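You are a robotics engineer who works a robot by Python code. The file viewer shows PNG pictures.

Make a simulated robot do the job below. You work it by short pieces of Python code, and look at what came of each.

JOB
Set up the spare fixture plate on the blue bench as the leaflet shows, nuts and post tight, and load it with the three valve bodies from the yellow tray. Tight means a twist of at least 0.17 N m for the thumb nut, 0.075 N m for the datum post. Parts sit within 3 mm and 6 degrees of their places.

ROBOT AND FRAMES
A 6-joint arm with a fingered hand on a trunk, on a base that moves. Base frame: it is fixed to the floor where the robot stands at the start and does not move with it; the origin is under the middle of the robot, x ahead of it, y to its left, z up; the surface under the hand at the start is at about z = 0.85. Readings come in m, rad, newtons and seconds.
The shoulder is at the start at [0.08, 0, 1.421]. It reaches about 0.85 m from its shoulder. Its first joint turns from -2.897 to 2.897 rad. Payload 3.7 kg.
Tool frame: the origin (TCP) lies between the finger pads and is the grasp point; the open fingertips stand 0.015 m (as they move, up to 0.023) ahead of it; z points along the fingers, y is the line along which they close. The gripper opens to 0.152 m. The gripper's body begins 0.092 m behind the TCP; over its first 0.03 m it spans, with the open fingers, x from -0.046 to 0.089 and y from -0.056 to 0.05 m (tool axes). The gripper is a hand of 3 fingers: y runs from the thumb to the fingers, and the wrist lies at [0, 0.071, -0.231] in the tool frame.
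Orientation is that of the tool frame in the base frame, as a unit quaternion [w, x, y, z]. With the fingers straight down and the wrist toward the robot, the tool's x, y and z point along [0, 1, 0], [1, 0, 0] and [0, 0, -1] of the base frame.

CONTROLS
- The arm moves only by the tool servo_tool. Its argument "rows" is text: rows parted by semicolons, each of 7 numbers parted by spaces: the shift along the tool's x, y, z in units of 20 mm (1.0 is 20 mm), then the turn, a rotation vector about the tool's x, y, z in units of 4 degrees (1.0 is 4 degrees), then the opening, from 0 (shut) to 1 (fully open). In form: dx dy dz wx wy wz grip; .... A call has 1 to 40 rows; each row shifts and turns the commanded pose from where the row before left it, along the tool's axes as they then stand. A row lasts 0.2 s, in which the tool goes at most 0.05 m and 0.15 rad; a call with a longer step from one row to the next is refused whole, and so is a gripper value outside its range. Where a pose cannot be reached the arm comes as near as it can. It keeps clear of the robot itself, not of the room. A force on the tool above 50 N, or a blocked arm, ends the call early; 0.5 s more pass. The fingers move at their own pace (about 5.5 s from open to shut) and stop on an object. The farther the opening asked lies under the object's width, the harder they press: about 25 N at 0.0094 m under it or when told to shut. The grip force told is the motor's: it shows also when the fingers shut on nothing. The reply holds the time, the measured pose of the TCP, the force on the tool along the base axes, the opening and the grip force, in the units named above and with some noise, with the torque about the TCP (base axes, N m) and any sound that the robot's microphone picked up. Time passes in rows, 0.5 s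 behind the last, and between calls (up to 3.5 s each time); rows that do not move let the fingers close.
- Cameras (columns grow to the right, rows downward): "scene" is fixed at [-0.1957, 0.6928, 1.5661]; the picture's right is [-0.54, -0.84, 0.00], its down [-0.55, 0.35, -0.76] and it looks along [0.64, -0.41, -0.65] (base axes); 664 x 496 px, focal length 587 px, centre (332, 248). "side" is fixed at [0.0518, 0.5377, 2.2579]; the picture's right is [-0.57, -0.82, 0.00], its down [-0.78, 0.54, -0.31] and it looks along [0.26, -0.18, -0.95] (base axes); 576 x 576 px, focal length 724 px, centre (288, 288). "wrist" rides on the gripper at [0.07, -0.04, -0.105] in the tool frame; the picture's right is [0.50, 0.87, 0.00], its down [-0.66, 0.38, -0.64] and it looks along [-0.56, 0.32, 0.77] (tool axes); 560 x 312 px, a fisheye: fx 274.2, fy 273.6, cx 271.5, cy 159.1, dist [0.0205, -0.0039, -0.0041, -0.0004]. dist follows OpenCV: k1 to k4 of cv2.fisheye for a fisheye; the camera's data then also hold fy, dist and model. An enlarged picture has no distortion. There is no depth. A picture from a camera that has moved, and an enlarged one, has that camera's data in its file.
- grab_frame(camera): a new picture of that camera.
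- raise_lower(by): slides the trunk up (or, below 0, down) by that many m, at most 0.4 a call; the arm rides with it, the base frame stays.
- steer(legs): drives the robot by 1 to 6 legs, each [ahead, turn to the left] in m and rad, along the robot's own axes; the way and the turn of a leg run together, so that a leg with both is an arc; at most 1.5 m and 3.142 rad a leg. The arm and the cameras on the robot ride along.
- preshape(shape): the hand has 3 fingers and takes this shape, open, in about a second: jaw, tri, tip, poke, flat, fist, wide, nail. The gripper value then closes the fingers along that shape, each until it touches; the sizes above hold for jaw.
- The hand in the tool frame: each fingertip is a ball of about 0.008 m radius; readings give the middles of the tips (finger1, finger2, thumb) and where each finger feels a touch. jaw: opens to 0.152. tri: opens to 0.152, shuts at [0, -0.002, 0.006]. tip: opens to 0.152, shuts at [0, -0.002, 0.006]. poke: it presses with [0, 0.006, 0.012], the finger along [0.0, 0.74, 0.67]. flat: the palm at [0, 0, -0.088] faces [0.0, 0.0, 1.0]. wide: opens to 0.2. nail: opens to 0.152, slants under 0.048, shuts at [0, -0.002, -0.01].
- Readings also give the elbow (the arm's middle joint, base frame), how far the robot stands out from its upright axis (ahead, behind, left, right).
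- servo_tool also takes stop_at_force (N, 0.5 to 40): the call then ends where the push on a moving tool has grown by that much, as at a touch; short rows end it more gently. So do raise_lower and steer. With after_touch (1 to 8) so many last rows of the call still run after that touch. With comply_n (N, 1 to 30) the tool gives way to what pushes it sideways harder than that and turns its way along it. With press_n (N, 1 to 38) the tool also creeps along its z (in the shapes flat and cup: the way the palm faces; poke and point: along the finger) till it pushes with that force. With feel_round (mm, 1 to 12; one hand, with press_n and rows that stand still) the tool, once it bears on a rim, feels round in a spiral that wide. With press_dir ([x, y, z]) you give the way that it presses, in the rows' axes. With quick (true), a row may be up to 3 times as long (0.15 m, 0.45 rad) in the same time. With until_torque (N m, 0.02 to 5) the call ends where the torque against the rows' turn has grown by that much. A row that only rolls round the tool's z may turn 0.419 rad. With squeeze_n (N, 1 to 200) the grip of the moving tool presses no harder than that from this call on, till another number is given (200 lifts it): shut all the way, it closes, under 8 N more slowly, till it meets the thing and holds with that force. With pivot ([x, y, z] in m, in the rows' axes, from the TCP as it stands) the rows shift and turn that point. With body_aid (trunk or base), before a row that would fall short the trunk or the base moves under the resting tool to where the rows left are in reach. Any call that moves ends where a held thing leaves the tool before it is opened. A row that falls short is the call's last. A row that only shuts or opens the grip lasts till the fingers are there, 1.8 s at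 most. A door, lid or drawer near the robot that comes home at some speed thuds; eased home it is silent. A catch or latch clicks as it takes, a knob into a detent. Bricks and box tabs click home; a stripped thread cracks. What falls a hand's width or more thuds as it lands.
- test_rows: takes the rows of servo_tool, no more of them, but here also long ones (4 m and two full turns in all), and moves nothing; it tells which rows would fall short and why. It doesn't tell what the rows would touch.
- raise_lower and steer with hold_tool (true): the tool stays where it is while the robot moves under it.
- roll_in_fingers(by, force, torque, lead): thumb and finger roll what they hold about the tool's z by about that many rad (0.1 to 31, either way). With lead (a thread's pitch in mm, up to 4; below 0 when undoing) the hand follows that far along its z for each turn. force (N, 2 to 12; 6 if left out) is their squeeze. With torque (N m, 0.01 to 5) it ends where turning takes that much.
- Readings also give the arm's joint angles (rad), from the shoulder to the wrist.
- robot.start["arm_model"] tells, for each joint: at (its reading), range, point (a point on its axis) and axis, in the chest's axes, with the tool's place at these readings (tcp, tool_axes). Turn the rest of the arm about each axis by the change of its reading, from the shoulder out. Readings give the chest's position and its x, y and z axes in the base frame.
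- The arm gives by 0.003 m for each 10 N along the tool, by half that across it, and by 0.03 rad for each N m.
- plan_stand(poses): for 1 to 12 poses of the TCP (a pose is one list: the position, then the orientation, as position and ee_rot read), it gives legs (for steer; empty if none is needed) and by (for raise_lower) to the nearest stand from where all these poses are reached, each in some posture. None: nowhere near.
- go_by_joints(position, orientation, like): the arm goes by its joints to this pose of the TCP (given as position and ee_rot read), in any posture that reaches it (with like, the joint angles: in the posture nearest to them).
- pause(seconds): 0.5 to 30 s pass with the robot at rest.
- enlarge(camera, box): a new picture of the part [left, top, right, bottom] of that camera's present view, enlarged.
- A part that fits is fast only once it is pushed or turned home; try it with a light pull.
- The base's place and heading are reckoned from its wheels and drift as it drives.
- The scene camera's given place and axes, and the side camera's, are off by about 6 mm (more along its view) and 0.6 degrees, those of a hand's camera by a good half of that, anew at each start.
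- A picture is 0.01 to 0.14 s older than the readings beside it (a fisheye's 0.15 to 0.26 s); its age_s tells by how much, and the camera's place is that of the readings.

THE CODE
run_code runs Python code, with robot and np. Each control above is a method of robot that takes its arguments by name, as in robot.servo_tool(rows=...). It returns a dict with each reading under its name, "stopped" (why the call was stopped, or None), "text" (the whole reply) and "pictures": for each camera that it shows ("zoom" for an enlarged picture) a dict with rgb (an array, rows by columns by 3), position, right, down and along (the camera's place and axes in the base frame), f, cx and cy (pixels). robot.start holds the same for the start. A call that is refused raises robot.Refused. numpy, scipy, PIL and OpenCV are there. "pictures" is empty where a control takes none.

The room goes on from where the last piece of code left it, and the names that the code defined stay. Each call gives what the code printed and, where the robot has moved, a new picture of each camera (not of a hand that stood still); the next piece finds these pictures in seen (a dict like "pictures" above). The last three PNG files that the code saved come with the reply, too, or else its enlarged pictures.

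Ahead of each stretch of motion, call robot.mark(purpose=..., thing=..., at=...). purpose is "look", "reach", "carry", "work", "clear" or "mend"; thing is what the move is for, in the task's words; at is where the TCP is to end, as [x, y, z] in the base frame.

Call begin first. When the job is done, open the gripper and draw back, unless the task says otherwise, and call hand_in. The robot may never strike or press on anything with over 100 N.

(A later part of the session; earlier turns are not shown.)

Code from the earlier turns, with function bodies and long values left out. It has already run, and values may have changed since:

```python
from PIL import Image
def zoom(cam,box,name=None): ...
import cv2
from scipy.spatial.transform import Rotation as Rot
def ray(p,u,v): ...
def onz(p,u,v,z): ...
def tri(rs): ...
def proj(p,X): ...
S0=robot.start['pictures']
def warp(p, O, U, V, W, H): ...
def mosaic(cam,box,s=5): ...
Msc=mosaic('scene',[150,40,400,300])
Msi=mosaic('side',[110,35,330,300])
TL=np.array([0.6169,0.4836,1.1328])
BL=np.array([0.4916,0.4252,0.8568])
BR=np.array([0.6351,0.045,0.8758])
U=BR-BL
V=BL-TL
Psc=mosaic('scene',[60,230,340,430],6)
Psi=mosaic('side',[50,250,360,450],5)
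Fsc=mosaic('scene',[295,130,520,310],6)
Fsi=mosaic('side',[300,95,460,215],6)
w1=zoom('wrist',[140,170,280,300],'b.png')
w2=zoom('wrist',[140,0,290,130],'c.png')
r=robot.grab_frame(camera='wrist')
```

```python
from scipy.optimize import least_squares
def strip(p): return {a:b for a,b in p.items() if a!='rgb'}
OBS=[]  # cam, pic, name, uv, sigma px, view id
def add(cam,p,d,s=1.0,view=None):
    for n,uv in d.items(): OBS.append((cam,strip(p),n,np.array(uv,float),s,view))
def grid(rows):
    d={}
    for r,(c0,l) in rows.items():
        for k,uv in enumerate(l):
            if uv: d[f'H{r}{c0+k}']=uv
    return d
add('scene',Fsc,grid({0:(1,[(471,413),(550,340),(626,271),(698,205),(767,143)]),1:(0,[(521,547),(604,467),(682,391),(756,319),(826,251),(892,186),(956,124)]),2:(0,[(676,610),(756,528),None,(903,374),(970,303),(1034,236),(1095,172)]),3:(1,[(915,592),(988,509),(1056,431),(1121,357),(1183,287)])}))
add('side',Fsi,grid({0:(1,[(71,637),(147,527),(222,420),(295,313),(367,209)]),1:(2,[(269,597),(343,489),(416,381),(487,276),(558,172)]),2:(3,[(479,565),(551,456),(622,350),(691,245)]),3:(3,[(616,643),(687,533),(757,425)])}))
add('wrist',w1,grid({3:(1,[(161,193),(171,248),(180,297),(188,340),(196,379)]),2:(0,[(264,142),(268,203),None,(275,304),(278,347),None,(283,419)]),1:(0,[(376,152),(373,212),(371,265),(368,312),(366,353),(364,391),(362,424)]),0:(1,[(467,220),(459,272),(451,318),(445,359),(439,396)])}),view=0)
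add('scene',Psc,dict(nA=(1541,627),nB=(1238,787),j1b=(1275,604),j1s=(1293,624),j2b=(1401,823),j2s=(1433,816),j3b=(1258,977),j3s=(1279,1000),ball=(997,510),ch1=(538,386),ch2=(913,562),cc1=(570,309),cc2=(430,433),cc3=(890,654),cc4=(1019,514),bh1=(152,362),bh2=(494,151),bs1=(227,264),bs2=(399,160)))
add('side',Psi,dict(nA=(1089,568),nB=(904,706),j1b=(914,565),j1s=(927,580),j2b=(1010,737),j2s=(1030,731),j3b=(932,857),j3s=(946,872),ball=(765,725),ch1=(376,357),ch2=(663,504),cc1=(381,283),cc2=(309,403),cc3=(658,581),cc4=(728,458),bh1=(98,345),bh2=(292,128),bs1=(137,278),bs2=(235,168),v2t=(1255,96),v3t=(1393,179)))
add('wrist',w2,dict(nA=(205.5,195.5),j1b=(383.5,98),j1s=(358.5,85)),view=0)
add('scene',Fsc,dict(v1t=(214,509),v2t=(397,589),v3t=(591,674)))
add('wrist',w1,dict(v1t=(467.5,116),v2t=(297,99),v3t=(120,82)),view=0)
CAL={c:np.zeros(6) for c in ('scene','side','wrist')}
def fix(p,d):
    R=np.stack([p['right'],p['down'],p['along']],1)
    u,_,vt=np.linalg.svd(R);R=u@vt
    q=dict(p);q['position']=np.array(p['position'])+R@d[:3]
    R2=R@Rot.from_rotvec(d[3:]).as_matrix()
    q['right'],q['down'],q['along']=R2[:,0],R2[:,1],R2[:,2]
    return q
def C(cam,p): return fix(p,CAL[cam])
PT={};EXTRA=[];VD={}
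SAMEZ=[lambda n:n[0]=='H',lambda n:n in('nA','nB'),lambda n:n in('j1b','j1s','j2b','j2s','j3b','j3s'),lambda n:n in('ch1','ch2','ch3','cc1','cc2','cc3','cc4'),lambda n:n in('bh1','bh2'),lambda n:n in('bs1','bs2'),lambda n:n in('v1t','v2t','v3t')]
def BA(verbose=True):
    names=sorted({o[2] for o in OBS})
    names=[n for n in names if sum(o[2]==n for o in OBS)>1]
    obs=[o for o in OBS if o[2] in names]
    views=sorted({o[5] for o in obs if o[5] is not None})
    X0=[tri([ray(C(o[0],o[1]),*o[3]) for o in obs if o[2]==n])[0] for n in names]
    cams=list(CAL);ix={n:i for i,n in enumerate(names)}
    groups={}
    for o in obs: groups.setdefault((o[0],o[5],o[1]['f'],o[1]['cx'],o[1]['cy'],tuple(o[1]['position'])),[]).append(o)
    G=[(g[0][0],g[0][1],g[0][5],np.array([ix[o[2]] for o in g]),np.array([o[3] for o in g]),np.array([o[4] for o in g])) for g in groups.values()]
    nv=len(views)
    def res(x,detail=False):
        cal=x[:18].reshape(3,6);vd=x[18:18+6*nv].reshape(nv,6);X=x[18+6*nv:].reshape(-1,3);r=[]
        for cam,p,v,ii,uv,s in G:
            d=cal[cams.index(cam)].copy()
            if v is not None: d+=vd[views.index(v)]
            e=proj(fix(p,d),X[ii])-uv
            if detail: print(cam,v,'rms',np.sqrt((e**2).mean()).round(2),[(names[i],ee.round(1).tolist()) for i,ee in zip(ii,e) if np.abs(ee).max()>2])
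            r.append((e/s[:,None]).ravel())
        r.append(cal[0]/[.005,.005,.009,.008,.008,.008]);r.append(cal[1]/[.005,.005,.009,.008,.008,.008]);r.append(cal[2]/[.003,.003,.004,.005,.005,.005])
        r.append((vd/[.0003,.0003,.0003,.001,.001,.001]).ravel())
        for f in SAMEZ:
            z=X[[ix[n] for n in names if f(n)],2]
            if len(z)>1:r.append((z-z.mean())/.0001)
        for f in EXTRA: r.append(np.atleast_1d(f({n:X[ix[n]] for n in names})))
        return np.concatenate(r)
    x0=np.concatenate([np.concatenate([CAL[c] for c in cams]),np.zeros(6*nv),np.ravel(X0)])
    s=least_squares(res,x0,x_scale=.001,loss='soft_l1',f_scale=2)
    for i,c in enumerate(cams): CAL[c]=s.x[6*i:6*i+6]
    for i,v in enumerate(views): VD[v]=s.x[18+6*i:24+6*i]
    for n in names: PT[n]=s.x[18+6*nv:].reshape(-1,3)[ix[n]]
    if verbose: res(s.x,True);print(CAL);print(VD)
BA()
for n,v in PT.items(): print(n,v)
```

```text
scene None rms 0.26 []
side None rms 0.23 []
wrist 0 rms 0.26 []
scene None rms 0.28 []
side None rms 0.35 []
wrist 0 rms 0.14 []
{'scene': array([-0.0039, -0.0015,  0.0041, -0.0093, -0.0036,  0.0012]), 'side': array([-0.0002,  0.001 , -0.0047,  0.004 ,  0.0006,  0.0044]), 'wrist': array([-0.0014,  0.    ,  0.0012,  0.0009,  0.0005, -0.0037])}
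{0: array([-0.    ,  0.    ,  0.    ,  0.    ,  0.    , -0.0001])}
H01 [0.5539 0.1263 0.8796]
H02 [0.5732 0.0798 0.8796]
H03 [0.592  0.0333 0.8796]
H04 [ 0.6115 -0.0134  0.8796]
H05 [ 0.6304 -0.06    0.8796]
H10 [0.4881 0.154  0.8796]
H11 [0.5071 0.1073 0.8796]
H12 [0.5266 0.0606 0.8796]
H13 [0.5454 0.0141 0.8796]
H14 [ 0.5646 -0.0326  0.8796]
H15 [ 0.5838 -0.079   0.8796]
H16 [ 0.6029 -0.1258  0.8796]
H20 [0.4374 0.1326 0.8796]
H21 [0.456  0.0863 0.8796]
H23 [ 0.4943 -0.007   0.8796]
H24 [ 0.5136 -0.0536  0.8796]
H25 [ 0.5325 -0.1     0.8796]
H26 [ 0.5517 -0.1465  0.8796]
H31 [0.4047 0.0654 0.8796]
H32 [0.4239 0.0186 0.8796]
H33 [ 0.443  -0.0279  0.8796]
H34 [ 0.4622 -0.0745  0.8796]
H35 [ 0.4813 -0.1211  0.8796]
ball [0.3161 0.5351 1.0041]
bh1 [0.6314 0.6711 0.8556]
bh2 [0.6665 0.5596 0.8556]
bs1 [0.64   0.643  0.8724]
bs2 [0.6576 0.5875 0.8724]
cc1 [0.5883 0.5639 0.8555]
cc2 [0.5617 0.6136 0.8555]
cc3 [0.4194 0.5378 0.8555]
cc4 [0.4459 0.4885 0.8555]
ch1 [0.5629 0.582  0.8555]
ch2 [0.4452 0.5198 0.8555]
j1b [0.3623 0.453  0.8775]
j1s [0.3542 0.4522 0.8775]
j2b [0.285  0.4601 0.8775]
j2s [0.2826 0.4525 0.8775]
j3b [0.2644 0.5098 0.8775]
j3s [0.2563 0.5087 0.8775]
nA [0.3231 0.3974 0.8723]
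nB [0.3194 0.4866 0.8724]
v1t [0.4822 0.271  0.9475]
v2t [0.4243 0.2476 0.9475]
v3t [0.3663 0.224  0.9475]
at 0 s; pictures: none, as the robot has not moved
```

```python
# pin tips and others
add('scene',Fsc,dict(st1=(821,414),st2=(1005,224),dw=(922.5,273),ps=(863,109),bp1=(483.5,449),bp2=(811,582)),s=1.5)
add('side',Fsi,dict(st2=(588.5,385),dw=(507,430),ps=(465,177)),s=1.5)
add('wrist',w1,dict(st1=(264,277),st2=(274,393),dw=(304,356),ps=(399,424),bp1=(428.5,203),bp2=(193.5,182)),s=1.5,view=0)
add('scene',Psc,dict(cA_b=(748.5,276),cA_s=(728.5,294),cB_b=(593,333),cB_s=(624,333),cC_b=(720,390),cC_s=(708,371)),s=1.5)
add('side',Psi,dict(cA_b=(526.5,341),cA_s=(516,359),cB_b=(430,399),cB_s=(450,398),cC_b=(525,446),cC_s=(515,431)),s=1.5)
EXTRA=[lambda P:(np.linalg.norm(P['H10']-P['H16'])-.3)/.0004]
BA()
for n,v in PT.items():
    if n[0]!='H' or n in('H10','H16','H01','H31'):print(n,v)
d=lambda a,b:np.linalg.norm((PT[a]-PT[b])[:2])
ang=lambda a,b:np.degrees(np.arctan2(*(PT[b]-PT[a])[[1,0]]))
print(d('H10','H16'),d('H01','H31'),d('st1','st2'),d('ch1','ch2'),d('bp1','bp2'),d('bh1','bh2'))
print(ang('H10','H16'),ang('st1','st2'),ang('ch1','ch2'),ang('bp2','bp1'),ang('bh1','bh2'))
AM=robot.start['arm_model'];JI=[0,1,3,4,5,6]
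LO=np.array(AM['range'])[JI,0];HI=np.array(AM['range'])[JI,1]
def FK(q,chest=np.array([0,0,1.42]),allp=False):
    R=np.eye(3);t=np.zeros(3);pts=[]
    for k,j in enumerate(JI):
        a=np.array(AM['axis'][j]);a=a/np.linalg.norm(a);p=np.array(AM['point'][j])
        pts.append(R@p+t+chest)
        Rj=Rot.from_rotvec(a*(q[k]-AM['at'][j])).as_matrix()
        t=t+R@(p-Rj@p);R=R@Rj
    P=R@np.array(AM['tcp'])+t+chest;RR=R@np.array(AM['tool_axes']).T
    return (P,RR,pts) if allp else (P,RR)
Q0=np.array(AM['at'])[JI]
def Rdown(psi):
    # psi: heading of tool y in degrees
    a=np.radians(psi);y=np.array([np.cos(a),np.sin(a),0]);z=np.array([0,0,-1.]);return np.stack([np.cross(y,z),y,z],1)
def IK(P,R,q0=Q0,chest=np.array([0,0,1.42])):
    def f(q):
        p,r=FK(q,chest);return np.concatenate([p-P,.2*Rot.from_matrix(r@R.T).as_rotvec()])
    s=least_squares(f,np.clip(q0,LO+1e-4,HI-1e-4),bounds=(LO,HI),max_nfev=60)
    return s.x,np.linalg.norm(s.fun)
for nm,P in dict(chuck=[.504,.551,.885],stud=[.495,0,.92]).items():
    print(nm)
    for sgn in(1,-1):
        q=Q0
        for psi in range(0,sgn*200,sgn*20):
            q,e=IK(np.array(P),Rdown(psi),q);print(psi,q.round(2),round(e,4))
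```

```text
scene None rms 0.3 []
side None rms 0.3 []
wrist 0 rms 0.36 []
scene None rms 0.29 []
side None rms 0.38 []
wrist 0 rms 0.14 []
{'scene': array([-0.0044, -0.0024,  0.0068, -0.0099, -0.0041,  0.0014]), 'side': array([ 0.0001,  0.0005,  0.0015,  0.0027, -0.0003,  0.0046]), 'wrist': array([-0.0018, -0.0001, -0.0003,  0.0012,  0.    , -0.0037])}
{0: array([-0.    , -0.    , -0.    ,  0.    ,  0.    , -0.0001])}
H01 [0.5515 0.1298 0.8826]
H10 [0.4861 0.1572 0.8826]
H16 [ 0.5999 -0.1204  0.8826]
H31 [0.4033 0.0693 0.8826]
ball [0.3155 0.5355 1.0061]
bh1 [0.6286 0.6709 0.8588]
bh2 [0.6634 0.5602 0.8588]
bs1 [0.6371 0.6429 0.8755]
bs2 [0.6546 0.5878 0.8755]
cc1 [0.5857 0.5644 0.8587]
cc2 [0.5593 0.6137 0.8587]
cc3 [0.418  0.5385 0.8586]
cc4 [0.4443 0.4895 0.8586]
ch1 [0.5606 0.5824 0.8587]
ch2 [0.4436 0.5205 0.8587]
j1b [0.3613 0.4542 0.8805]
j1s [0.3533 0.4534 0.8804]
j2b [0.2844 0.4612 0.8804]
j2s [0.282  0.4537 0.8804]
j3b [0.264  0.5106 0.8805]
j3s [0.256  0.5094 0.8804]
nA [0.3223 0.3989 0.8753]
nB [0.3187 0.4875 0.8753]
v1t [0.4804 0.2733 0.95  ]
v2t [0.4228 0.25   0.95  ]
v3t [0.3652 0.2266 0.95  ]
bp1 [0.5211 0.1472 0.8941]
bp2 [0.4137 0.1031 0.894 ]
cA_b [0.5128 0.5296 0.9127]
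cA_s [0.509  0.5367 0.9129]
cB_b [0.5144 0.5721 0.9127]
cB_s [0.5103 0.5654 0.9125]
cC_b [0.4779 0.5517 0.9116]
cC_s [0.4848 0.5519 0.9128]
dw [ 0.5261 -0.0395  0.8893]
ps [ 0.6136 -0.087   0.8927]
st1 [0.4699 0.0536 0.9021]
st2 [ 0.5193 -0.0678  0.9025]
0.3000560866184636 0.16006061614442332 0.1310898301144973 0.1323182608990434 0.11610686195413207 0.11610979624901333
-67.71257277796924 -67.83585210494063 -152.1500926807301 22.321077388896242 -72.53599192928733
chuck
0 [-0.85  1.02  0.24  0.51 -1.3   0.69] 0.1318
20 [-0.87  1.03  0.24  0.33 -1.4   0.43] 0.14
40 [-0.9   1.03  0.24  0.13 -1.45  0.17] 0.1445
60 [-0.93  1.03  0.24 -0.08 -1.46 -0.1 ] 0.145
80 [-0.95  1.03  0.24 -0.28 -1.42 -0.37] 0.1414
100 [-0.97  1.02  0.24 -0.47 -1.33 -0.63] 0.134
120 [-0.99  1.01  0.24 -0.62 -1.21 -0.87] 0.1237
140 [-0.99  1.    0.24 -0.74 -1.06 -1.11] 0.1113
160 [-0.99  0.99  0.24 -0.82 -0.88 -1.35] 0.0983
180 [-0.98  0.98  0.24 -0.84 -0.69 -1.62] 0.0862
0 [-0.85  1.02  0.24  0.51 -1.3   0.69] 0.1318
-20 [-0.84  1.01  0.24  0.65 -1.17  0.93] 0.1208
-40 [-0.84  1.    0.24  0.77 -1.02  1.17] 0.1082
-60 [-0.84  0.98  0.24  0.83 -0.84  1.41] 0.0953
-80 [-0.85  0.97  0.24  0.83 -0.64  1.7 ] 0.0835
-100 [-0.88  0.97  0.24  0.69 -0.46  2.1 ] 0.0747
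-120 [-0.9   0.96  0.24  0.26 -0.32  2.79] 0.0701
-140 [-0.87  0.99  0.13  0.26 -0.22  3.  ] 0.0795
-160 [-0.83  1.    0.03  0.5  -0.07  3.  ] 0.1084
-180 [-0.98  0.98  0.24  2.3   0.69  1.52] 0.0862
stud
0 [-0.    1.06  0.03  0.   -1.91  0.  ] 0.0313
20 [-0.05  1.05  0.03 -0.2  -1.89 -0.28] 0.0333
40 [-0.1   1.05  0.03 -0.38 -1.83 -0.56] 0.0395
60 [-0.14  1.04  0.03 -0.54 -1.74 -0.82] 0.0492
80 [-0.17  1.03  0.03 -0.66 -1.61 -1.07] 0.0618
100 [-0.19  1.02  0.03 -0.74 -1.46 -1.33] 0.0765
120 [-0.19  1.02  0.03 -0.76 -1.29 -1.61] 0.092
140 [-0.16  1.02  0.03 -0.68 -1.1  -1.96] 0.1065
160 [-0.1   1.03  0.03 -0.44 -0.91 -2.46] 0.1175
180 [-0.04  1.03  0.03 -0.12 -0.82 -3.  ] 0.1224
0 [-0.    1.06  0.03  0.   -1.91  0.  ] 0.0313
-20 [ 0.05  1.05  0.03  0.2  -1.89  0.28] 0.0334
-40 [ 0.1   1.05  0.03  0.38 -1.83  0.56] 0.0395
-60 [ 0.14  1.04  0.03  0.54 -1.73  0.82] 0.0492
-80 [ 0.17  1.03  0.03  0.66 -1.61  1.07] 0.0618
-100 [ 0.19  1.02  0.03  0.74 -1.46  1.33] 0.0765
-120 [ 0.19  1.02  0.03  0.76 -1.29  1.61] 0.092
-140 [ 0.16  1.02  0.03  0.68 -1.1   1.96] 0.1066
-160 [ 0.1   1.03  0.03  0.44 -0.91  2.46] 0.1176
-180 [ 0.04  1.03  0.03  0.12 -0.82  3.  ] 0.1224
at 0 s; pictures: none, as the robot has not moved
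```

```python
import time
AX=[np.array(AM['axis'][j])/np.linalg.norm(AM['axis'][j]) for j in JI];PP=[np.array(AM['point'][j]) for j in JI]
def rod(a,t):
    K=np.array([[0,-a[2],a[1]],[a[2],0,-a[0]],[-a[1],a[0],0]]);return np.eye(3)+np.sin(t)*K+(1-np.cos(t))*K@K
TA=np.array(AM['tool_axes']).T;u,_,vt=np.linalg.svd(TA);TA=u@vt
def FKJ(q,chest):
    R=np.eye(3);t=np.array(chest,float);ps=[];ax=[]
    for k in range(6):
        ps.append(R@PP[k]+t);ax.append(R@AX[k])
        Rj=rod(AX[k],q[k]-Q0[k]);t=t+R@(PP[k]-Rj@PP[k]);R=R@Rj
    P=R@np.array(AM['tcp'])+t;ps=np.array(ps);ax=np.array(ax)
    return P,R@TA,np.vstack([np.cross(ax,P-ps).T,.2*ax.T]),ps
def IK(P,R,q0,cz,n=40):
    q=np.array(q0,float)
    for i in range(n):
        p,r,J,ps=FKJ(q,[0,0,cz]);e=np.concatenate([P-p,.2*Rot.from_matrix(R@r.T).as_rotvec()])
        if np.linalg.norm(e)<1e-5:break
        dq=J.T@np.linalg.solve(J@J.T+1e-4*np.eye(6),e);dq*=min(1,.4/np.abs(dq).max());q=np.clip(q+dq,LO,HI)
    return q,np.linalg.norm(e)
LOC=dict(chuck=[.502,.551,.89],stud=[.495,-.007,.92],nutA=[.322,.399,.875],nutB=[.319,.487,.875],j3=[.26,.51,.88],post=[.315,.535,.96],ps=[.614,-.087,.99],st1=[.47,.054,.905],st2=[.52,-.068,.905],jaw=[.495,-.007,.96],bar=[.646,.615,.875],barp=[.467,.125,.90],v=[.423,.25,.93])
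t0=time.time()
for cz in (1.22,1.15,1.08,1.02):
    print('cz',cz)
    for nm,P in LOC.items():
        s={}
        for sgn in(1,-1):
            q=Q0.copy();q[3]=0;q[5]=0;az=np.degrees(np.arctan2(P[1],P[0]-.08));q[0]=-np.radians(az);a0=int(round(az/15)*15)
            for psi in range(a0,a0+sgn*195,sgn*15):
                q,e=IK(np.array(P),Rdown(psi),q,cz);m=min((q-LO).min(),(HI-q).min())
                s[psi]=('.' if e>1e-3 else ('s' if abs(q[4])<.3 else str(min(9,int(m*10)))))
        print(f'{nm:6s}',''.join(s.get(p,' ')+('|' if p%90==0 else '') for p in range(-180,271,15)))
print(time.time()-t0)
```

```text
cz 1.22
chuck   |   ...|......|......|......|....  |
stud   .|00....|......|......|...00.|      |
nutA    |   .02|10....|......|.....1|120.  |
nutB    |   .02|3210..|......|......|....  |
j3      |    ..|......|......|......|..... |
post    |   ..2|32110.|......|...012|231.  |
ps     .|......|......|......|..... |      |
st1     |.0....|......|......|....0.|.     |
st2    .|100...|......|......|.001. |      |
jaw    .|......|......|......|......|      |
bar     |  ....|......|......|......|...   |
barp    |.000..|......|......|....00|.     |
v       | ..0..|......|......|......|0.    |
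cz 1.15
chuck   |   ...|......|......|......|....  |
stud   .|......|......|......|......|      |
nutA    |   ...|......|......|......|....  |
nutB    |   ...|......|......|......|....  |
j3      |    ..|......|......|......|..... |
post    |   ..1|2110..|......|....01|121.  |
ps     .|......|......|......|..... |      |
st1     |......|......|......|......|.     |
st2    .|......|......|......|..... |      |
jaw    .|......|......|......|......|      |
bar     |  ....|......|......|......|...   |
barp    |......|......|......|......|.     |
v       | .....|......|......|......|..    |
cz 1.08
chuck   |   ...|......|......|......|....  |
stud   .|......|......|......|......|      |
nutA    |   ...|......|......|......|....  |
nutB    |   ...|......|......|......|....  |
j3      |    ..|......|......|......|..... |
post    |   ...|......|......|...000|111.  |
ps     .|......|......|......|..... |      |
st1     |......|......|......|......|.     |
st2    .|......|......|......|..... |      |
jaw    .|......|......|......|......|      |
bar     |  ....|......|......|......|...   |
barp    |......|......|......|......|.     |
v       | .....|......|......|......|..    |
cz 1.02
chuck   |   ...|......|......|......|....  |
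stud   .|......|......|......|......|      |
nutA    |   ...|......|......|......|....  |
nutB    |   ...|......|......|......|....  |
j3      |    ..|......|......|......|..... |
post    |   ..1|1000..|......|....00|011.  |
ps     .|......|......|......|..... |      |
st1     |......|......|......|......|.     |
st2    .|......|......|......|..... |      |
jaw    .|......|......|......|......|      |
bar     |  ....|......|......|......|...   |
barp    |......|......|......|......|.     |
v       | .....|......|......|......|..    |
8.197458267211914
at 0 s; pictures: none, as the robot has not moved
```

```python
def IKall(P,R,cz,base=(0,0,0)):
    # analytic-ish: seeds for both wrist branches
    P=np.array(P,float)
    Rb=rod([0,0,1],base[2]);P=Rb.T@(P-[base[0],base[1],0]);R=Rb.T@R
    W=P+R@(TA.T@(PP[4]-np.array(AM['tcp'])))-[.08,0,cz]
    L1=np.linalg.norm(PP[2]-PP[1]);L2=np.linalg.norm(PP[4]-PP[2])
    el=lambda v:np.arctan2(v[2],np.hypot(v[0],v[1]))
    e1=el(PP[2]-PP[1]);e2=el(PP[4]-PP[2])
    D=np.linalg.norm(W);c=(D*D-L1*L1-L2*L2)/(2*L1*L2)
    if abs(c)>1:return []
    out=[]
    for b in (np.arccos(c),):
        a1=el(W)-np.arctan2(L2*np.sin(b),L1+L2*np.cos(b))
        q=Q0.copy();q[0]=-np.arctan2(W[1],W[0]);q[1]=Q0[1]+a1-e1;q[2]=Q0[2]+b-(e2-e1)
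        R3=rod(AX[0],q[0]-Q0[0])@rod(AX[1],q[1]-Q0[1])@rod(AX[2],q[2]-Q0[2])
        x=AX[3];y=rod(AX[3],-Q0[3])@AX[4];y=y-x*(x@y);y/=np.linalg.norm(y);B=np.stack([x,y,np.cross(x,y)],1)
        M0=rod(x,Q0[3])@rod(y,Q0[4])@rod(x,Q0[5])
        M=B.T@(R3.T@R@TA.T@M0)@B
        e=Rot.from_matrix(M).as_euler('XYX');w=lambda a:(a+np.pi)%(2*np.pi)-np.pi
        for ee in (np.array([w(e[0]+np.pi),-e[1],w(e[2]+np.pi)]),e):
            qq=q.copy();qq[3:]=ee;out.append(qq)
    return out
def marg(q):return min((q-LO).min(),(HI-q).min())
print(IKall(robot.start['position'],TA,1.42),Q0)
def fmap(P,base=(0,0,0),czs=np.arange(1.47,1.1,-.04)):
    for cz in czs:
        s=''
        for p in range(-180,181,10):
            qs=IKall(P,Rdown(p),cz,base)
            s+=('|' if p%90==0 else '')+(' ' if not qs else '.' if marg(qs[0])<0 else str(min(9,int(marg(qs[0])*10))))
        print(f'{cz:.2f}',s)
for nm,P in LOC.items():
    print(nm,P);fmap(P)
```

```text
[array([-0.8269,  1.233 ,  0.3295,  0.5517, -2.0172,  0.9531]), array([-0.8269,  1.233 ,  0.3295, -2.5899,  2.0172, -2.1884])] [-0.8271  1.2388  0.3154  0.5498 -2.0101  0.9486]
chuck [0.502, 0.551, 0.89]
1.47 |         |         |         |         | 
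1.43 |         |         |         |         | 
1.39 |         |         |         |         | 
1.35 |         |         |         |         | 
1.31 |         |         |         |         | 
1.27 |         |         |         |         | 
1.23 |         |         |         |         | 
1.19 |         |         |         |         | 
1.15 |         |         |         |         | 
1.11 |         |         |         |         | 
stud [0.495, -0.007, 0.92]
1.47 |.13576543|2100.....|......011|234567530|.
1.43 |.02465432|10.......|........0|123456420|.
1.39 |.02444321|0........|.........|012344320|.
1.35 |.02332210|.........|.........|.01233310|.
1.31 |.0122110.|.........|.........|..011221.|.
1.27 |.011100..|.........|.........|...00111.|.
1.23 |..000....|.........|.........|.....000.|.
1.19 |.........|.........|.........|.........|.
1.15 |.........|.........|.........|.........|.
1.11 |.........|.........|.........|.........|.
nutA [0.322, 0.399, 0.875]
1.47 |888631.14|68876652 |         |     3567|8
1.43 |677530.13|577654332|2        |   223445|6
1.39 |566420.13|566543211|00000  00|000012234|5
1.35 |455420.02|45443210.|.........|....00123|4
1.31 |334310.02|4433210..|.........|......012|3
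1.27 |223310.02|332210...|.........|.......01|2
1.23 |11221..01|22110....|.........|........0|1
1.19 |00110..01|1100.....|.........|.........|0
1.15 |..000...0|00.......|.........|.........|.
1.11 |.........|.........|.........|.........|.
nutB [0.319, 0.487, 0.875]
1.47 |   243.04|4        |         |         | 
1.43 | 56752.03|5764     |         |         | 
1.39 |678641.02|468764   |         |        5|6
1.35 |567531..2|46765443 |         |      445|5
1.31 |456531..1|355543322|         |     2233|4
1.27 |344421..1|344432110|0        |    00122|3
1.23 |233420..1|24332110.|..       |  ....011|2
1.19 |122320..1|2322110..|...      | ......01|1
1.15 |112210..0|222100...|....     | .......0|1
1.11 |001110..0|11100....|....     |.........|0
j3 [0.26, 0.51, 0.88]
1.47 |    452.1|453      |         |         | 
1.43 | 467641.1|36764    |         |         | 
1.39 |6777531.0|3577764  |         |        4|6
1.35 |5566420.0|246655433|         |       34|5
1.31 |3456420.0|245544322|1        |     2223|3
1.27 |2344320.0|234433210|00       |    00012|2
1.23 |2233310.0|133322100|...      |   ....01|2
1.19 |1122310..|1232110..|....     |  ......0|1
1.15 |0112210..|122110...|.....    | ........|0
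1.11 |.00111...|111100...|.....    | ........|.
post [0.315, 0.535, 0.96]
1.47 |  35520.2|454      |         |         | 
1.43 | 566420.1|46753    |         |         | 
1.39 |667642..1|357664   |         |        3|6
1.35 |455531..1|3465444  |         |       34|4
1.31 |344431..1|24543322 |         |       23|3
1.27 |234421..0|24433221 |         |      112|2
1.23 |223321..0|233221101|         |      011|2
1.19 |122220..0|122211000|         |      001|1
1.15 |111220..0|1221100.0|         |      .00|1
1.11 |011110..0|1111000. |         |      ..0|0
ps [0.614, -0.087, 0.99]
1.47 |024666544|         |        4|45667530.|0
1.43 |024655432|22       |       22|34456420.|0
1.39 |023543321|100      |     0011|23345420.|0
1.35 |013433210|0...     |    ...00|12234320.|0
1.31 |013322100|.....    |   .....0|01223310.|0
1.27 |.1221100.|......   |  .......|00112210.|.
1.23 |.111100..|......   |  .......|.001111..|.
1.19 |.01000...|......   |  .......|..00010..|.
1.15 |.0000....|......   |   ......|....000..|.
1.11 |.0.......|.....    |    .....|......0..|.
st1 [0.47, 0.054, 0.905]
1.47 |0.1357654|32100....|.......01|223456752|0
1.43 |0.1356543|210......|........0|012345642|0
1.39 |0.0244432|10.......|.........|.01234532|0
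1.35 |..0243221|0........|.........|..0123331|.
1.31 |..0232110|.........|.........|...012221|.
1.27 |..01110..|.........|.........|....00111|.
1.23 |...000...|.........|.........|......000|.
1.19 |.........|.........|.........|.........|.
1.15 |.........|.........|.........|.........|.
1.11 |.........|.........|.........|.........|.
st2 [0.52, -0.068, 0.905]
1.47 |035776543|32211    |   111223|45677531.|0
1.43 |024665432|110......|.....0012|34566531.|0
1.39 |024554321|0........|.......01|23445420.|0
1.35 |013433210|.........|........0|12234420.|0
1.31 |01332210.|.........|.........|01123320.|0
1.27 |.122110..|.........|.........|.0012210.|.
1.23 |.01100...|.........|.........|...01110.|.
1.19 |.000.....|.........|.........|....000..|.
1.15 |.........|.........|.........|.........|.
1.11 |.........|.........|.........|.........|.
jaw [0.495, -0.007, 0.96]
1.47 |.02465432|10.......|........0|123456420|.
1.43 |.02444321|0........|.........|012344320|.
1.39 |.02332210|.........|.........|.01233310|.
1.35 |.0122110.|.........|.........|..011221.|.
1.31 |.011100..|.........|.........|...00111.|.
1.27 |..000....|.........|.........|.....000.|.
1.23 |.........|.........|.........|.........|.
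1.19 |.........|.........|.........|.........|.
1.15 |.........|.........|.........|.........|.
1.11 |.........|.........|.........|.........|.
bar [0.646, 0.615, 0.875]
1.47 |         |         |         |         | 
1.43 |         |         |         |         | 
1.39 |         |         |         |         | 
1.35 |         |         |         |         | 
1.31 |         |         |         |         | 
1.27 |         |         |         |         | 
1.23 |         |         |         |         | 
1.19 |         |         |         |         | 
1.15 |         |         |         |         | 
1.11 |         |         |         |         | 
barp [0.467, 0.125, 0.9]
1.47 |20.136765|4322100..|.......00|123456775|2
1.43 |20.135654|32100....|.........|012345664|2
1.39 |20.124543|210......|.........|.01223454|2
1.35 |10.024432|10.......|.........|..0012343|1
1.31 |1..023221|0........|.........|...001232|1
1.27 |1..012100|.........|.........|.....0112|1
1.23 |0..0100..|.........|.........|......000|0
1.19 |.........|.........|.........|.........|.
1.15 |.........|.........|.........|.........|.
1.11 |.........|.........|.........|.........|.
v [0.423, 0.25, 0.93]
1.47 |6420.1356|5543210..|.........|.01223456|6
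1.43 |531..1355|432110...|.........|..0012345|5
1.39 |431..1244|32100....|.........|....01234|4
1.35 |321..0233|210......|.........|.....0123|3
1.31 |220..0222|10.......|.........|......011|2
1.27 |110..0110|0........|.........|.......00|1
1.23 |000..000.|.........|.........|.........|0
1.19 |.........|.........|.........|.........|.
1.15 |.........|.........|.........|.........|.
1.11 |.........|.........|.........|.........|.
at 0 s; pictures: none, as the robot has not moved
```

```python
M1=mosaic('side',[0,0,576,576],2.5);Image.fromarray(M1['rgb']).save('a.png')
M2=mosaic('scene',[0,0,664,496],2.2);Image.fromarray(M2['rgb']).save('b.png')
w3=zoom('wrist',[310,0,540,130],'c.png');print(strip(w3))
```

```text
{'position': array([0.3726, 0.5088, 1.1776]), 'right': array([ 0.8656,  0.5006, -0.0027]), 'down': array([ 0.3844, -0.6611,  0.6444]), 'along': array([ 0.3208, -0.5589, -0.7647]), 'f': 274.9, 'cx': -29.7, 'cy': 589.3, 'age_s': 0.225}
at 0 s; pictures: a.png, b.png, c.png
```

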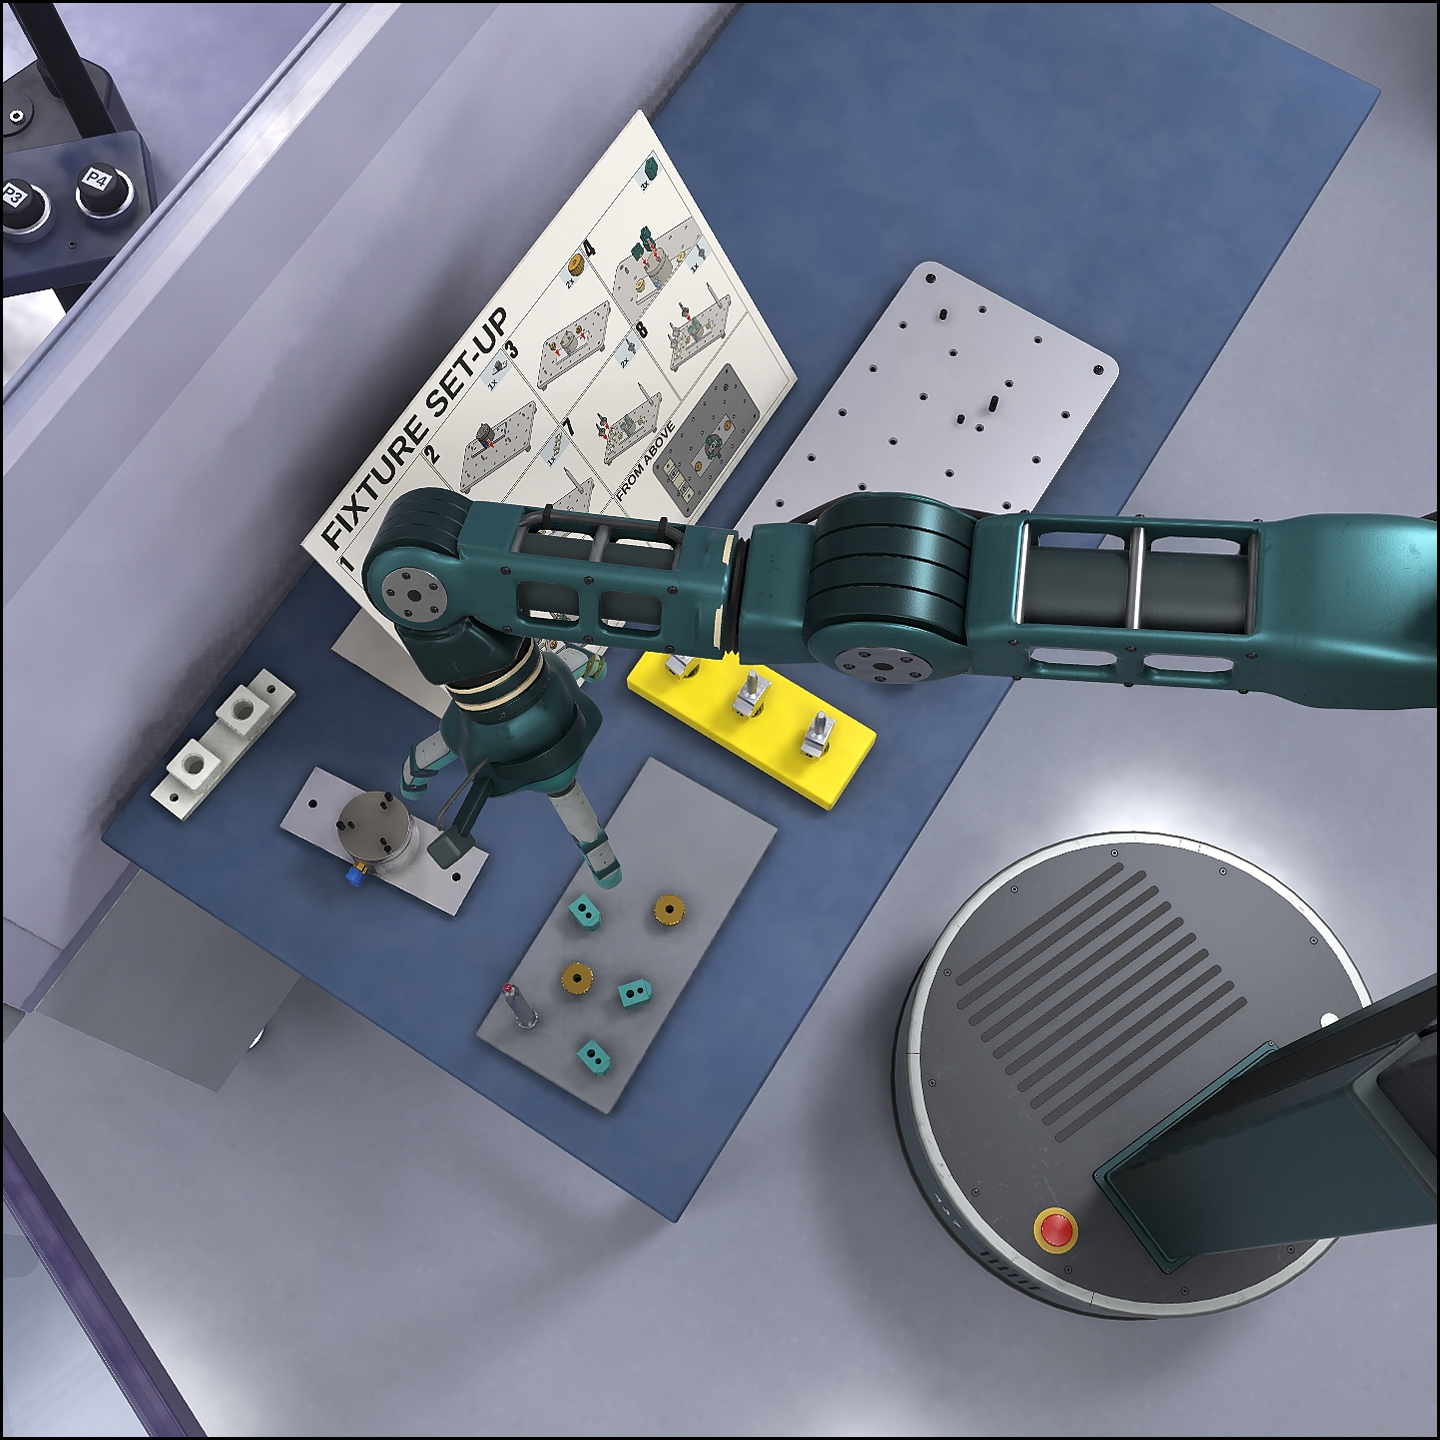

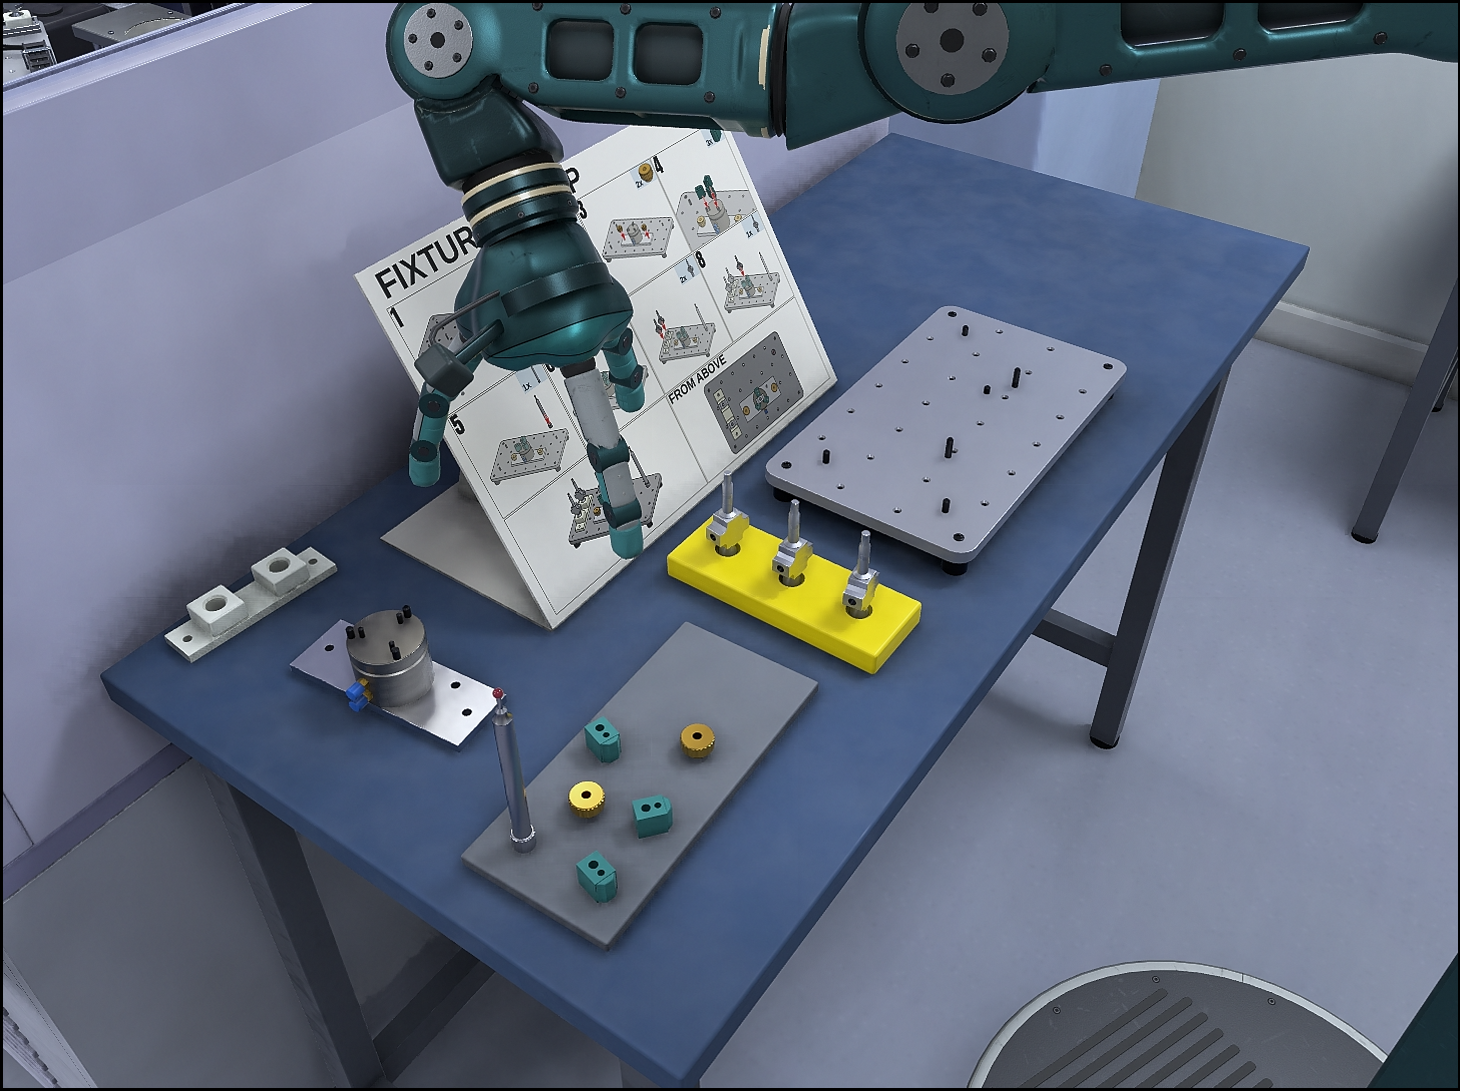

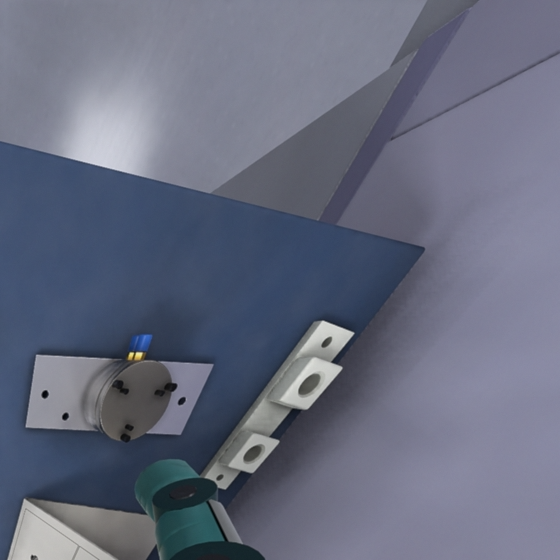

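```python
aB=np.radians(22.3);UB=np.array([np.cos(aB),np.sin(aB),0]);VB=np.array([-np.sin(aB),np.cos(aB),0]);ZB=np.array([0,0,1.])
uvz=lambda P:np.array([P@UB,P@VB,P[2]])
xyz=lambda u,v,z:u*UB+v*VB+z*ZB
m1,m2,c3=C('side',M1),C('scene',M2),C('wrist',w3)
X,e=tri([ray(m1,61,950),ray(m2,32,843),ray(c3,390,139)]);print('seam',uvz(X),e)
def lineX(pa,a1,a2,pb,bs):
    o,d1=ray(pa,*a1);_,d2=ray(pa,*a2);n=np.cross(d1,d2)
    out=[]
    for b in bs:
        ob,db=ray(pb,*b);out.append(ob+db*((o-ob)@n)/(db@n))
    return out
print('top',[uvz(x) for x in lineX(m1,(3,403),(345,5),m2,[(3,88),(228,3)])])
print('band',[uvz(x) for x in lineX(m1,(3,597),(500,3),m2,[(3,283),(400,105)])])
print('band2',[uvz(x) for x in lineX(m1,(3,470),(410,3),m2,[(3,112),(300,3)])])
print('bench',[uvz(onz(m1,*p,.85)) for p in[(677,1222),(102,836),(1380,90)]])
print('leg FR',uvz(onz(m2,1104,742,0)))
for p in[(622,1065),(698,1085)]:
    print('leg FL',[uvz(onz(m2,*p,z)) for z in(.8,.75,.7)])
print('column',[onz(m1,*p,.25) for p in[(1096,1175),(1272,1042),(1168,1272),(1143,1072),(910,1060)]])
print('leaflet',uvz(onz(m2,553,628,.85)),uvz(onz(m2,837,382,.85)),uvz(tri([ray(m1,302,543),ray(m2,355,273)])[0]))
for n in('bh1','bh2','bs1','bs2'):print(n,uvz(PT[n]))
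```

```text
seam [0.8902 0.5322 0.7234] [0.0002, 0.001, 0.0011]
top [array([0.9197, 0.3256, 1.2505]), array([0.9153, 0.1551, 1.2564])]
band [array([0.896 , 0.3821, 1.1474]), array([0.8918, 0.0385, 1.1496])]
band2 [array([0.8924, 0.3435, 1.2477]), array([0.886 , 0.1171, 1.2516])]
bench [array([0.3177, 0.4393, 0.85  ]), array([0.8686, 0.4381, 0.85  ]), array([ 0.3221, -0.7555,  0.85  ])]
leg FR [ 0.3785 -0.7012  0.    ]
leg FL [array([0.3705, 0.4349, 0.8   ]), array([0.3889, 0.4167, 0.75  ]), array([0.4073, 0.3985, 0.7   ])]
leg FL [array([0.3247, 0.4181, 0.8   ]), array([0.3401, 0.3989, 0.75  ]), array([0.3555, 0.3796, 0.7   ])]
column [array([-0.0593,  0.1252,  0.25  ]), array([-0.0592, -0.1228,  0.25  ]), array([-0.1812,  0.1255,  0.25  ]), array([-0.003 ,  0.0142,  0.25  ]), array([0.1539, 0.2154, 0.25  ])]
leaflet [0.6204 0.2059 0.85  ] [ 0.6185 -0.2138  0.85  ] [0.7665 0.2093 1.1167]
bh1 [0.8362 0.3822 0.8588]
bh2 [0.8264 0.2665 0.8588]
bs1 [0.8335 0.3531 0.8755]
bs2 [0.8287 0.2955 0.8755]
at 0 s; pictures: none, as the robot has not moved
```

```python
from scipy.spatial.transform import Slerp
from scipy.interpolate import PchipInterpolator
LAST=dict(robot.start)
def q2R(q):return Rot.from_quat([q[1],q[2],q[3],q[0]]).as_matrix()
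def R2q(R):x,y,z,w=Rot.from_matrix(R).as_quat();return [w,x,y,z]
def pose():return np.array(LAST['position'],float),q2R(LAST['ee_rot'])
def psi_of(R):return np.degrees(np.arctan2(R[1,1],R[0,1]))
CMD=dict(p=pose()[0],R=TA.copy(),g=1.0)
def upd(r,show=True):
    LAST.clear();LAST.update(r)
    if show:print(r['text'])
    return r
def resync():CMD['p'],CMD['R']=pose()
def rows_of(path,p=None,R=None):
    p=CMD['p'] if p is None else p;R=CMD['R'] if R is None else R;out=[]
    for P,Q,g in path:
        dd=R.T@(P-p)/.02;w=np.degrees(Rot.from_matrix(R.T@Q).as_rotvec())/4
        out.append(' '.join(f'{x:.4f}' for x in [*dd,*w,g]));p,R=P,Q
    return ';'.join(out)
def ease(n):
    t=np.arange(1,n+1)/n;return t*t*(3-2*t) if n>2 else t
def mkpath(wps,g=None,v=.03,w=.1,n=None,lin=False):
    # wps: list of (P,R); smooth through them
    Ps=np.array([CMD['p']]+[np.array(a,float) for a,b in wps]);Rs=Rot.from_matrix([CMD['R']]+[b for a,b in wps])
    seg=np.maximum(np.linalg.norm(np.diff(Ps,axis=0),axis=1)/v,(Rs[:-1].inv()*Rs[1:]).magnitude()/w)+1e-6
    s=np.r_[0,np.cumsum(seg)];n=n or max(1,int(np.ceil(s[-1]*(1 if lin else 1.15))))
    t=np.minimum((np.arange(1,n+1)/n if lin else ease(n))*s[-1],s[-1])
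    P=PchipInterpolator(s,Ps)(t);Q=Slerp(s,Rs)(t).as_matrix();g=CMD['g'] if g is None else g
    return [(P[i],Q[i],g) for i in range(n)]
def basep():return LAST['robot x, y, heading']
def check(path,cz=None,base=None):
    cz=cz or LAST['chest position'][2];ms=[]
    for P,Q,g in path:
        qs=IKall(P,Q,cz,basep() if base is None else base);ms.append(round(float(marg(qs[0])),2) if qs else None)
    return ms
def run(path,show=True,**k):
    r=robot.servo_tool(rows=rows_of(path),**k);upd(r,show)
    CMD['p'],CMD['R'],CMD['g']=path[-1]
    p,R=pose();print('pose err mm',((p-CMD['p'])*1000).round(2),'deg',np.degrees(Rot.from_matrix(R@CMD['R'].T).as_rotvec()).round(2))
    return r
def hold(n,g=None):return [(CMD['p'],CMD['R'],CMD['g'] if g is None else g)]*n
OPEN=.152
path=mkpath([([.33,.432,.97],Rdown(-2))],g=.084/OPEN,n=9)
print(check(path),robot.test_rows(rows=rows_of(path))['text'])
robot.mark(purpose='reach',thing='chuck',at=[.502,.551,.885])
r=run(path)
```

```text
[-0.05, -0.07, -0.09, -0.09, -0.08, -0.06, -0.04, -0.02, -0.02] would fall short: row 3, 4, 5, 6, 7, 9 (row 3: joint 3 at its end (1 is at the shoulder); short by 0.018 m and 0.0 rad; the last pose is in reach with the trunk moved by 0.05 m; with body_aid the robot looks for a place from which the rows are in reach)
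fingertips at the last pose, as now bent (base frame): [[0.375, 0.503, 0.965], [0.369, 0.358, 0.965], [0.246, 0.435, 0.965]]
t: 1.1
position: [0.4029, 0.4378, 1.0601]
ee_rot: [0.0, 0.707, 0.708, -0.003]
wrist_force: [-0.3, 0.4, 0.0]
torque: [-0.01, 0.0, 0.02]
grip_width: 0.1059
grip_force: 0.2
shape: jaw
fingertips: [[0.0475, 0.0286, 0.0069], [-0.0476, 0.0283, 0.007], [-0.0002, -0.0621, 0.0068]]
joint angles: [-0.838, 1.344, 0.0, 0.019, 0.518, -1.84, 0.855]
elbow: [0.3066, 0.255, 1.3787]
out of reach, approached as far as the arm can: row 3 (row 3: joint 3 at its end (1 is at the shoulder); short by 0.018 m and 0.0 rad)
joints allow a turn about the tool's z of: [0.0, 0.0]
trunk travel left (down, up): [-0.781, 0.059]
robot x, y, heading: [0.0007, 0.0004, -0.004]
stands out: [0.536, 0.268, 0.534, 0.304]
chest position: [-0.0002, 0.0003, 1.42]
chest axes: [[1.0, 0.0, -0.0002], [0.0, 1.0, -0.0002], [0.0002, 0.0002, 1.0]]
pose err mm [72.9  5.8 90.1] deg [-0.24  0.25  2.08]
at 1 s; pictures: scene, wrist, side
```

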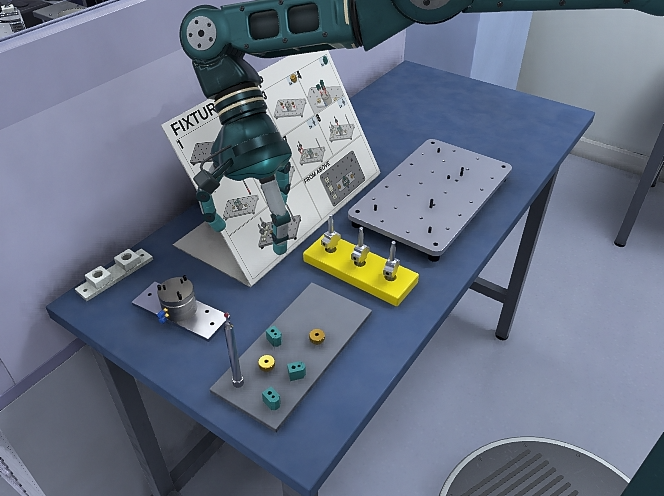

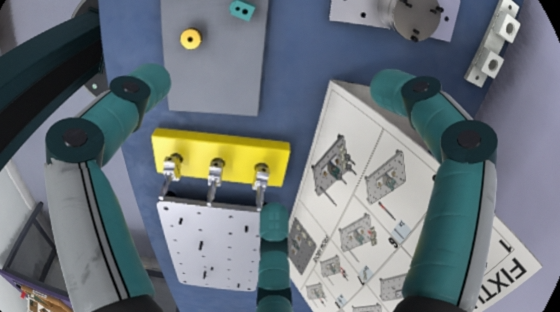

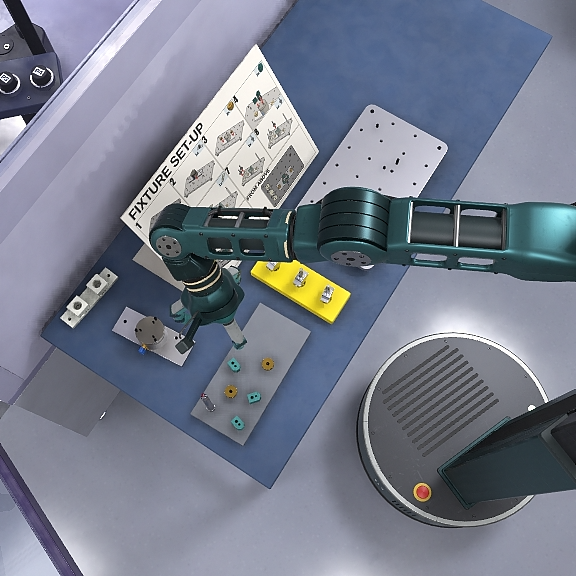

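```python
resync()
_run=run
def run(path,show=True,test=True,**k):
    if test:
        t=robot.test_rows(rows=rows_of(path))['text']
        if 'would fall short' in t: raise RuntimeError(t+str(check(path)))
    r=_run(path,show,**k)
    if r['stopped'] or 'out of reach' in r['text']: print('STOPPED',r['stopped']);resync()
    return r
hd=np.radians(35)
def stand(s,h=hd):return (s*np.cos(h),s*np.sin(h),h)
def mm(P,R,cz,b):
    q=IKall(P,R,cz,b);return '  -  ' if not q else f'{marg(q[0]):5.2f}'
for psi in(0,-10,-15,-20,-30):
    print('psi',psi)
    for s in(.2,.23,.26):
        print(' pick s',s,[mm([.502,.551,z],Rdown(psi),1.475,stand(s)) for z in(.88,.9,.92,.95,.97,1.0,1.03)])
    for s in(-.05,0,.05):
        print(' place s',s,[mm([.495,-.007,z],Rdown(psi+84.4),1.475,stand(s)) for z in(.9,.92,.95,.97,1.0,1.03)])
for psi in (0,-10,-20,-30):
    print(psi,[[mm(P,Rdown(psi),cz,(0,0,0)) for P in([.403,.438,1.06],[.38,.436,1.035],[.355,.434,1.0],[.33,.432,.97])] for cz in(1.42,1.475)])
```

```text
psi 0
 pick s 0.2 ['  -  ', '  -  ', '  -  ', ' 0.15', ' 0.05', '-0.06', '-0.16']
 pick s 0.23 ['  -  ', ' 0.26', ' 0.15', ' 0.02', '-0.05', '-0.14', '-0.23']
 pick s 0.26 [' 0.23', ' 0.13', ' 0.05', '-0.05', '-0.11', '-0.20', '-0.28']
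 place s -0.05 [' 0.48', ' 0.40', ' 0.29', ' 0.23', ' 0.15', ' 0.07']
 place s 0 [' 0.40', ' 0.33', ' 0.24', ' 0.18', ' 0.11', ' 0.03']
 place s 0.05 [' 0.37', ' 0.31', ' 0.23', ' 0.17', ' 0.09', ' 0.02']
psi -10
 pick s 0.2 ['  -  ', '  -  ', ' 0.36', ' 0.18', ' 0.10', '-0.00', '-0.09']
 pick s 0.23 [' 0.42', ' 0.28', ' 0.19', ' 0.08', ' 0.01', '-0.07', '-0.15']
 pick s 0.26 [' 0.27', ' 0.19', ' 0.12', ' 0.02', '-0.04', '-0.12', '-0.20']
 place s -0.05 [' 0.45', ' 0.34', ' 0.22', ' 0.16', ' 0.07', '-0.01']
 place s 0 [' 0.32', ' 0.25', ' 0.15', ' 0.10', ' 0.02', '-0.06']
 place s 0.05 [' 0.28', ' 0.22', ' 0.13', ' 0.08', ' 0.00', '-0.07']
psi -15
 pick s 0.2 ['  -  ', '  -  ', ' 0.35', ' 0.20', ' 0.13', ' 0.03', '-0.05']
 pick s 0.23 [' 0.42', ' 0.30', ' 0.22', ' 0.11', ' 0.05', '-0.04', '-0.11']
 pick s 0.26 [' 0.30', ' 0.22', ' 0.15', ' 0.06', ' 0.00', '-0.08', '-0.15']
 place s -0.05 [' 0.38', ' 0.32', ' 0.19', ' 0.12', ' 0.03', '-0.05']
 place s 0 [' 0.28', ' 0.21', ' 0.11', ' 0.06', '-0.03', '-0.10']
 place s 0.05 [' 0.24', ' 0.18', ' 0.09', ' 0.03', '-0.05', '-0.12']
psi -20
 pick s 0.2 ['  -  ', ' 0.30', ' 0.36', ' 0.23', ' 0.16', ' 0.06', '-0.02']
 pick s 0.23 [' 0.43', ' 0.33', ' 0.25', ' 0.15', ' 0.09', ' 0.00', '-0.07']
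 pick s 0.26 [' 0.33', ' 0.26', ' 0.19', ' 0.10', ' 0.04', '-0.04', '-0.11']
 place s -0.05 ['  -  ', ' 0.31', ' 0.17', ' 0.09', '-0.00', '-0.09']
 place s 0 [' 0.25', ' 0.17', ' 0.07', ' 0.01', '-0.07', '-0.14']
 place s 0.05 [' 0.20', ' 0.13', ' 0.04', '-0.01', '-0.09', '-0.16']
psi -30
 pick s 0.2 ['  -  ', ' 0.50', ' 0.40', ' 0.29', ' 0.23', ' 0.14', ' 0.06']
 pick s 0.23 [' 0.48', ' 0.40', ' 0.32', ' 0.23', ' 0.17', ' 0.09', ' 0.01']
 pick s 0.26 [' 0.41', ' 0.34', ' 0.27', ' 0.19', ' 0.13', ' 0.05', '-0.02']
 place s -0.05 ['  -  ', ' 0.27', ' 0.12', ' 0.04', '-0.07', '-0.16']
 place s 0 [' 0.20', ' 0.11', ' 0.00', '-0.06', '-0.15', '-0.23']
 place s 0.05 [' 0.12', ' 0.05', '-0.04', '-0.10', '-0.18', '-0.25']
0 [['-0.05', '-0.09', '-0.06', '-0.02'], ['  -  ', '  -  ', ' 0.21', ' 0.23']]
-10 [['-0.04', '-0.05', '-0.01', ' 0.03'], ['  -  ', ' 0.14', ' 0.18', ' 0.23']]
-20 [['-0.00', ' 0.00', ' 0.05', ' 0.10'], [' 0.16', ' 0.16', ' 0.22', ' 0.27']]
-30 [[' 0.06', ' 0.07', ' 0.12', ' 0.17'], [' 0.20', ' 0.21', ' 0.27', ' 0.33']]
at 1 s; pictures: none, as the robot has not moved
```

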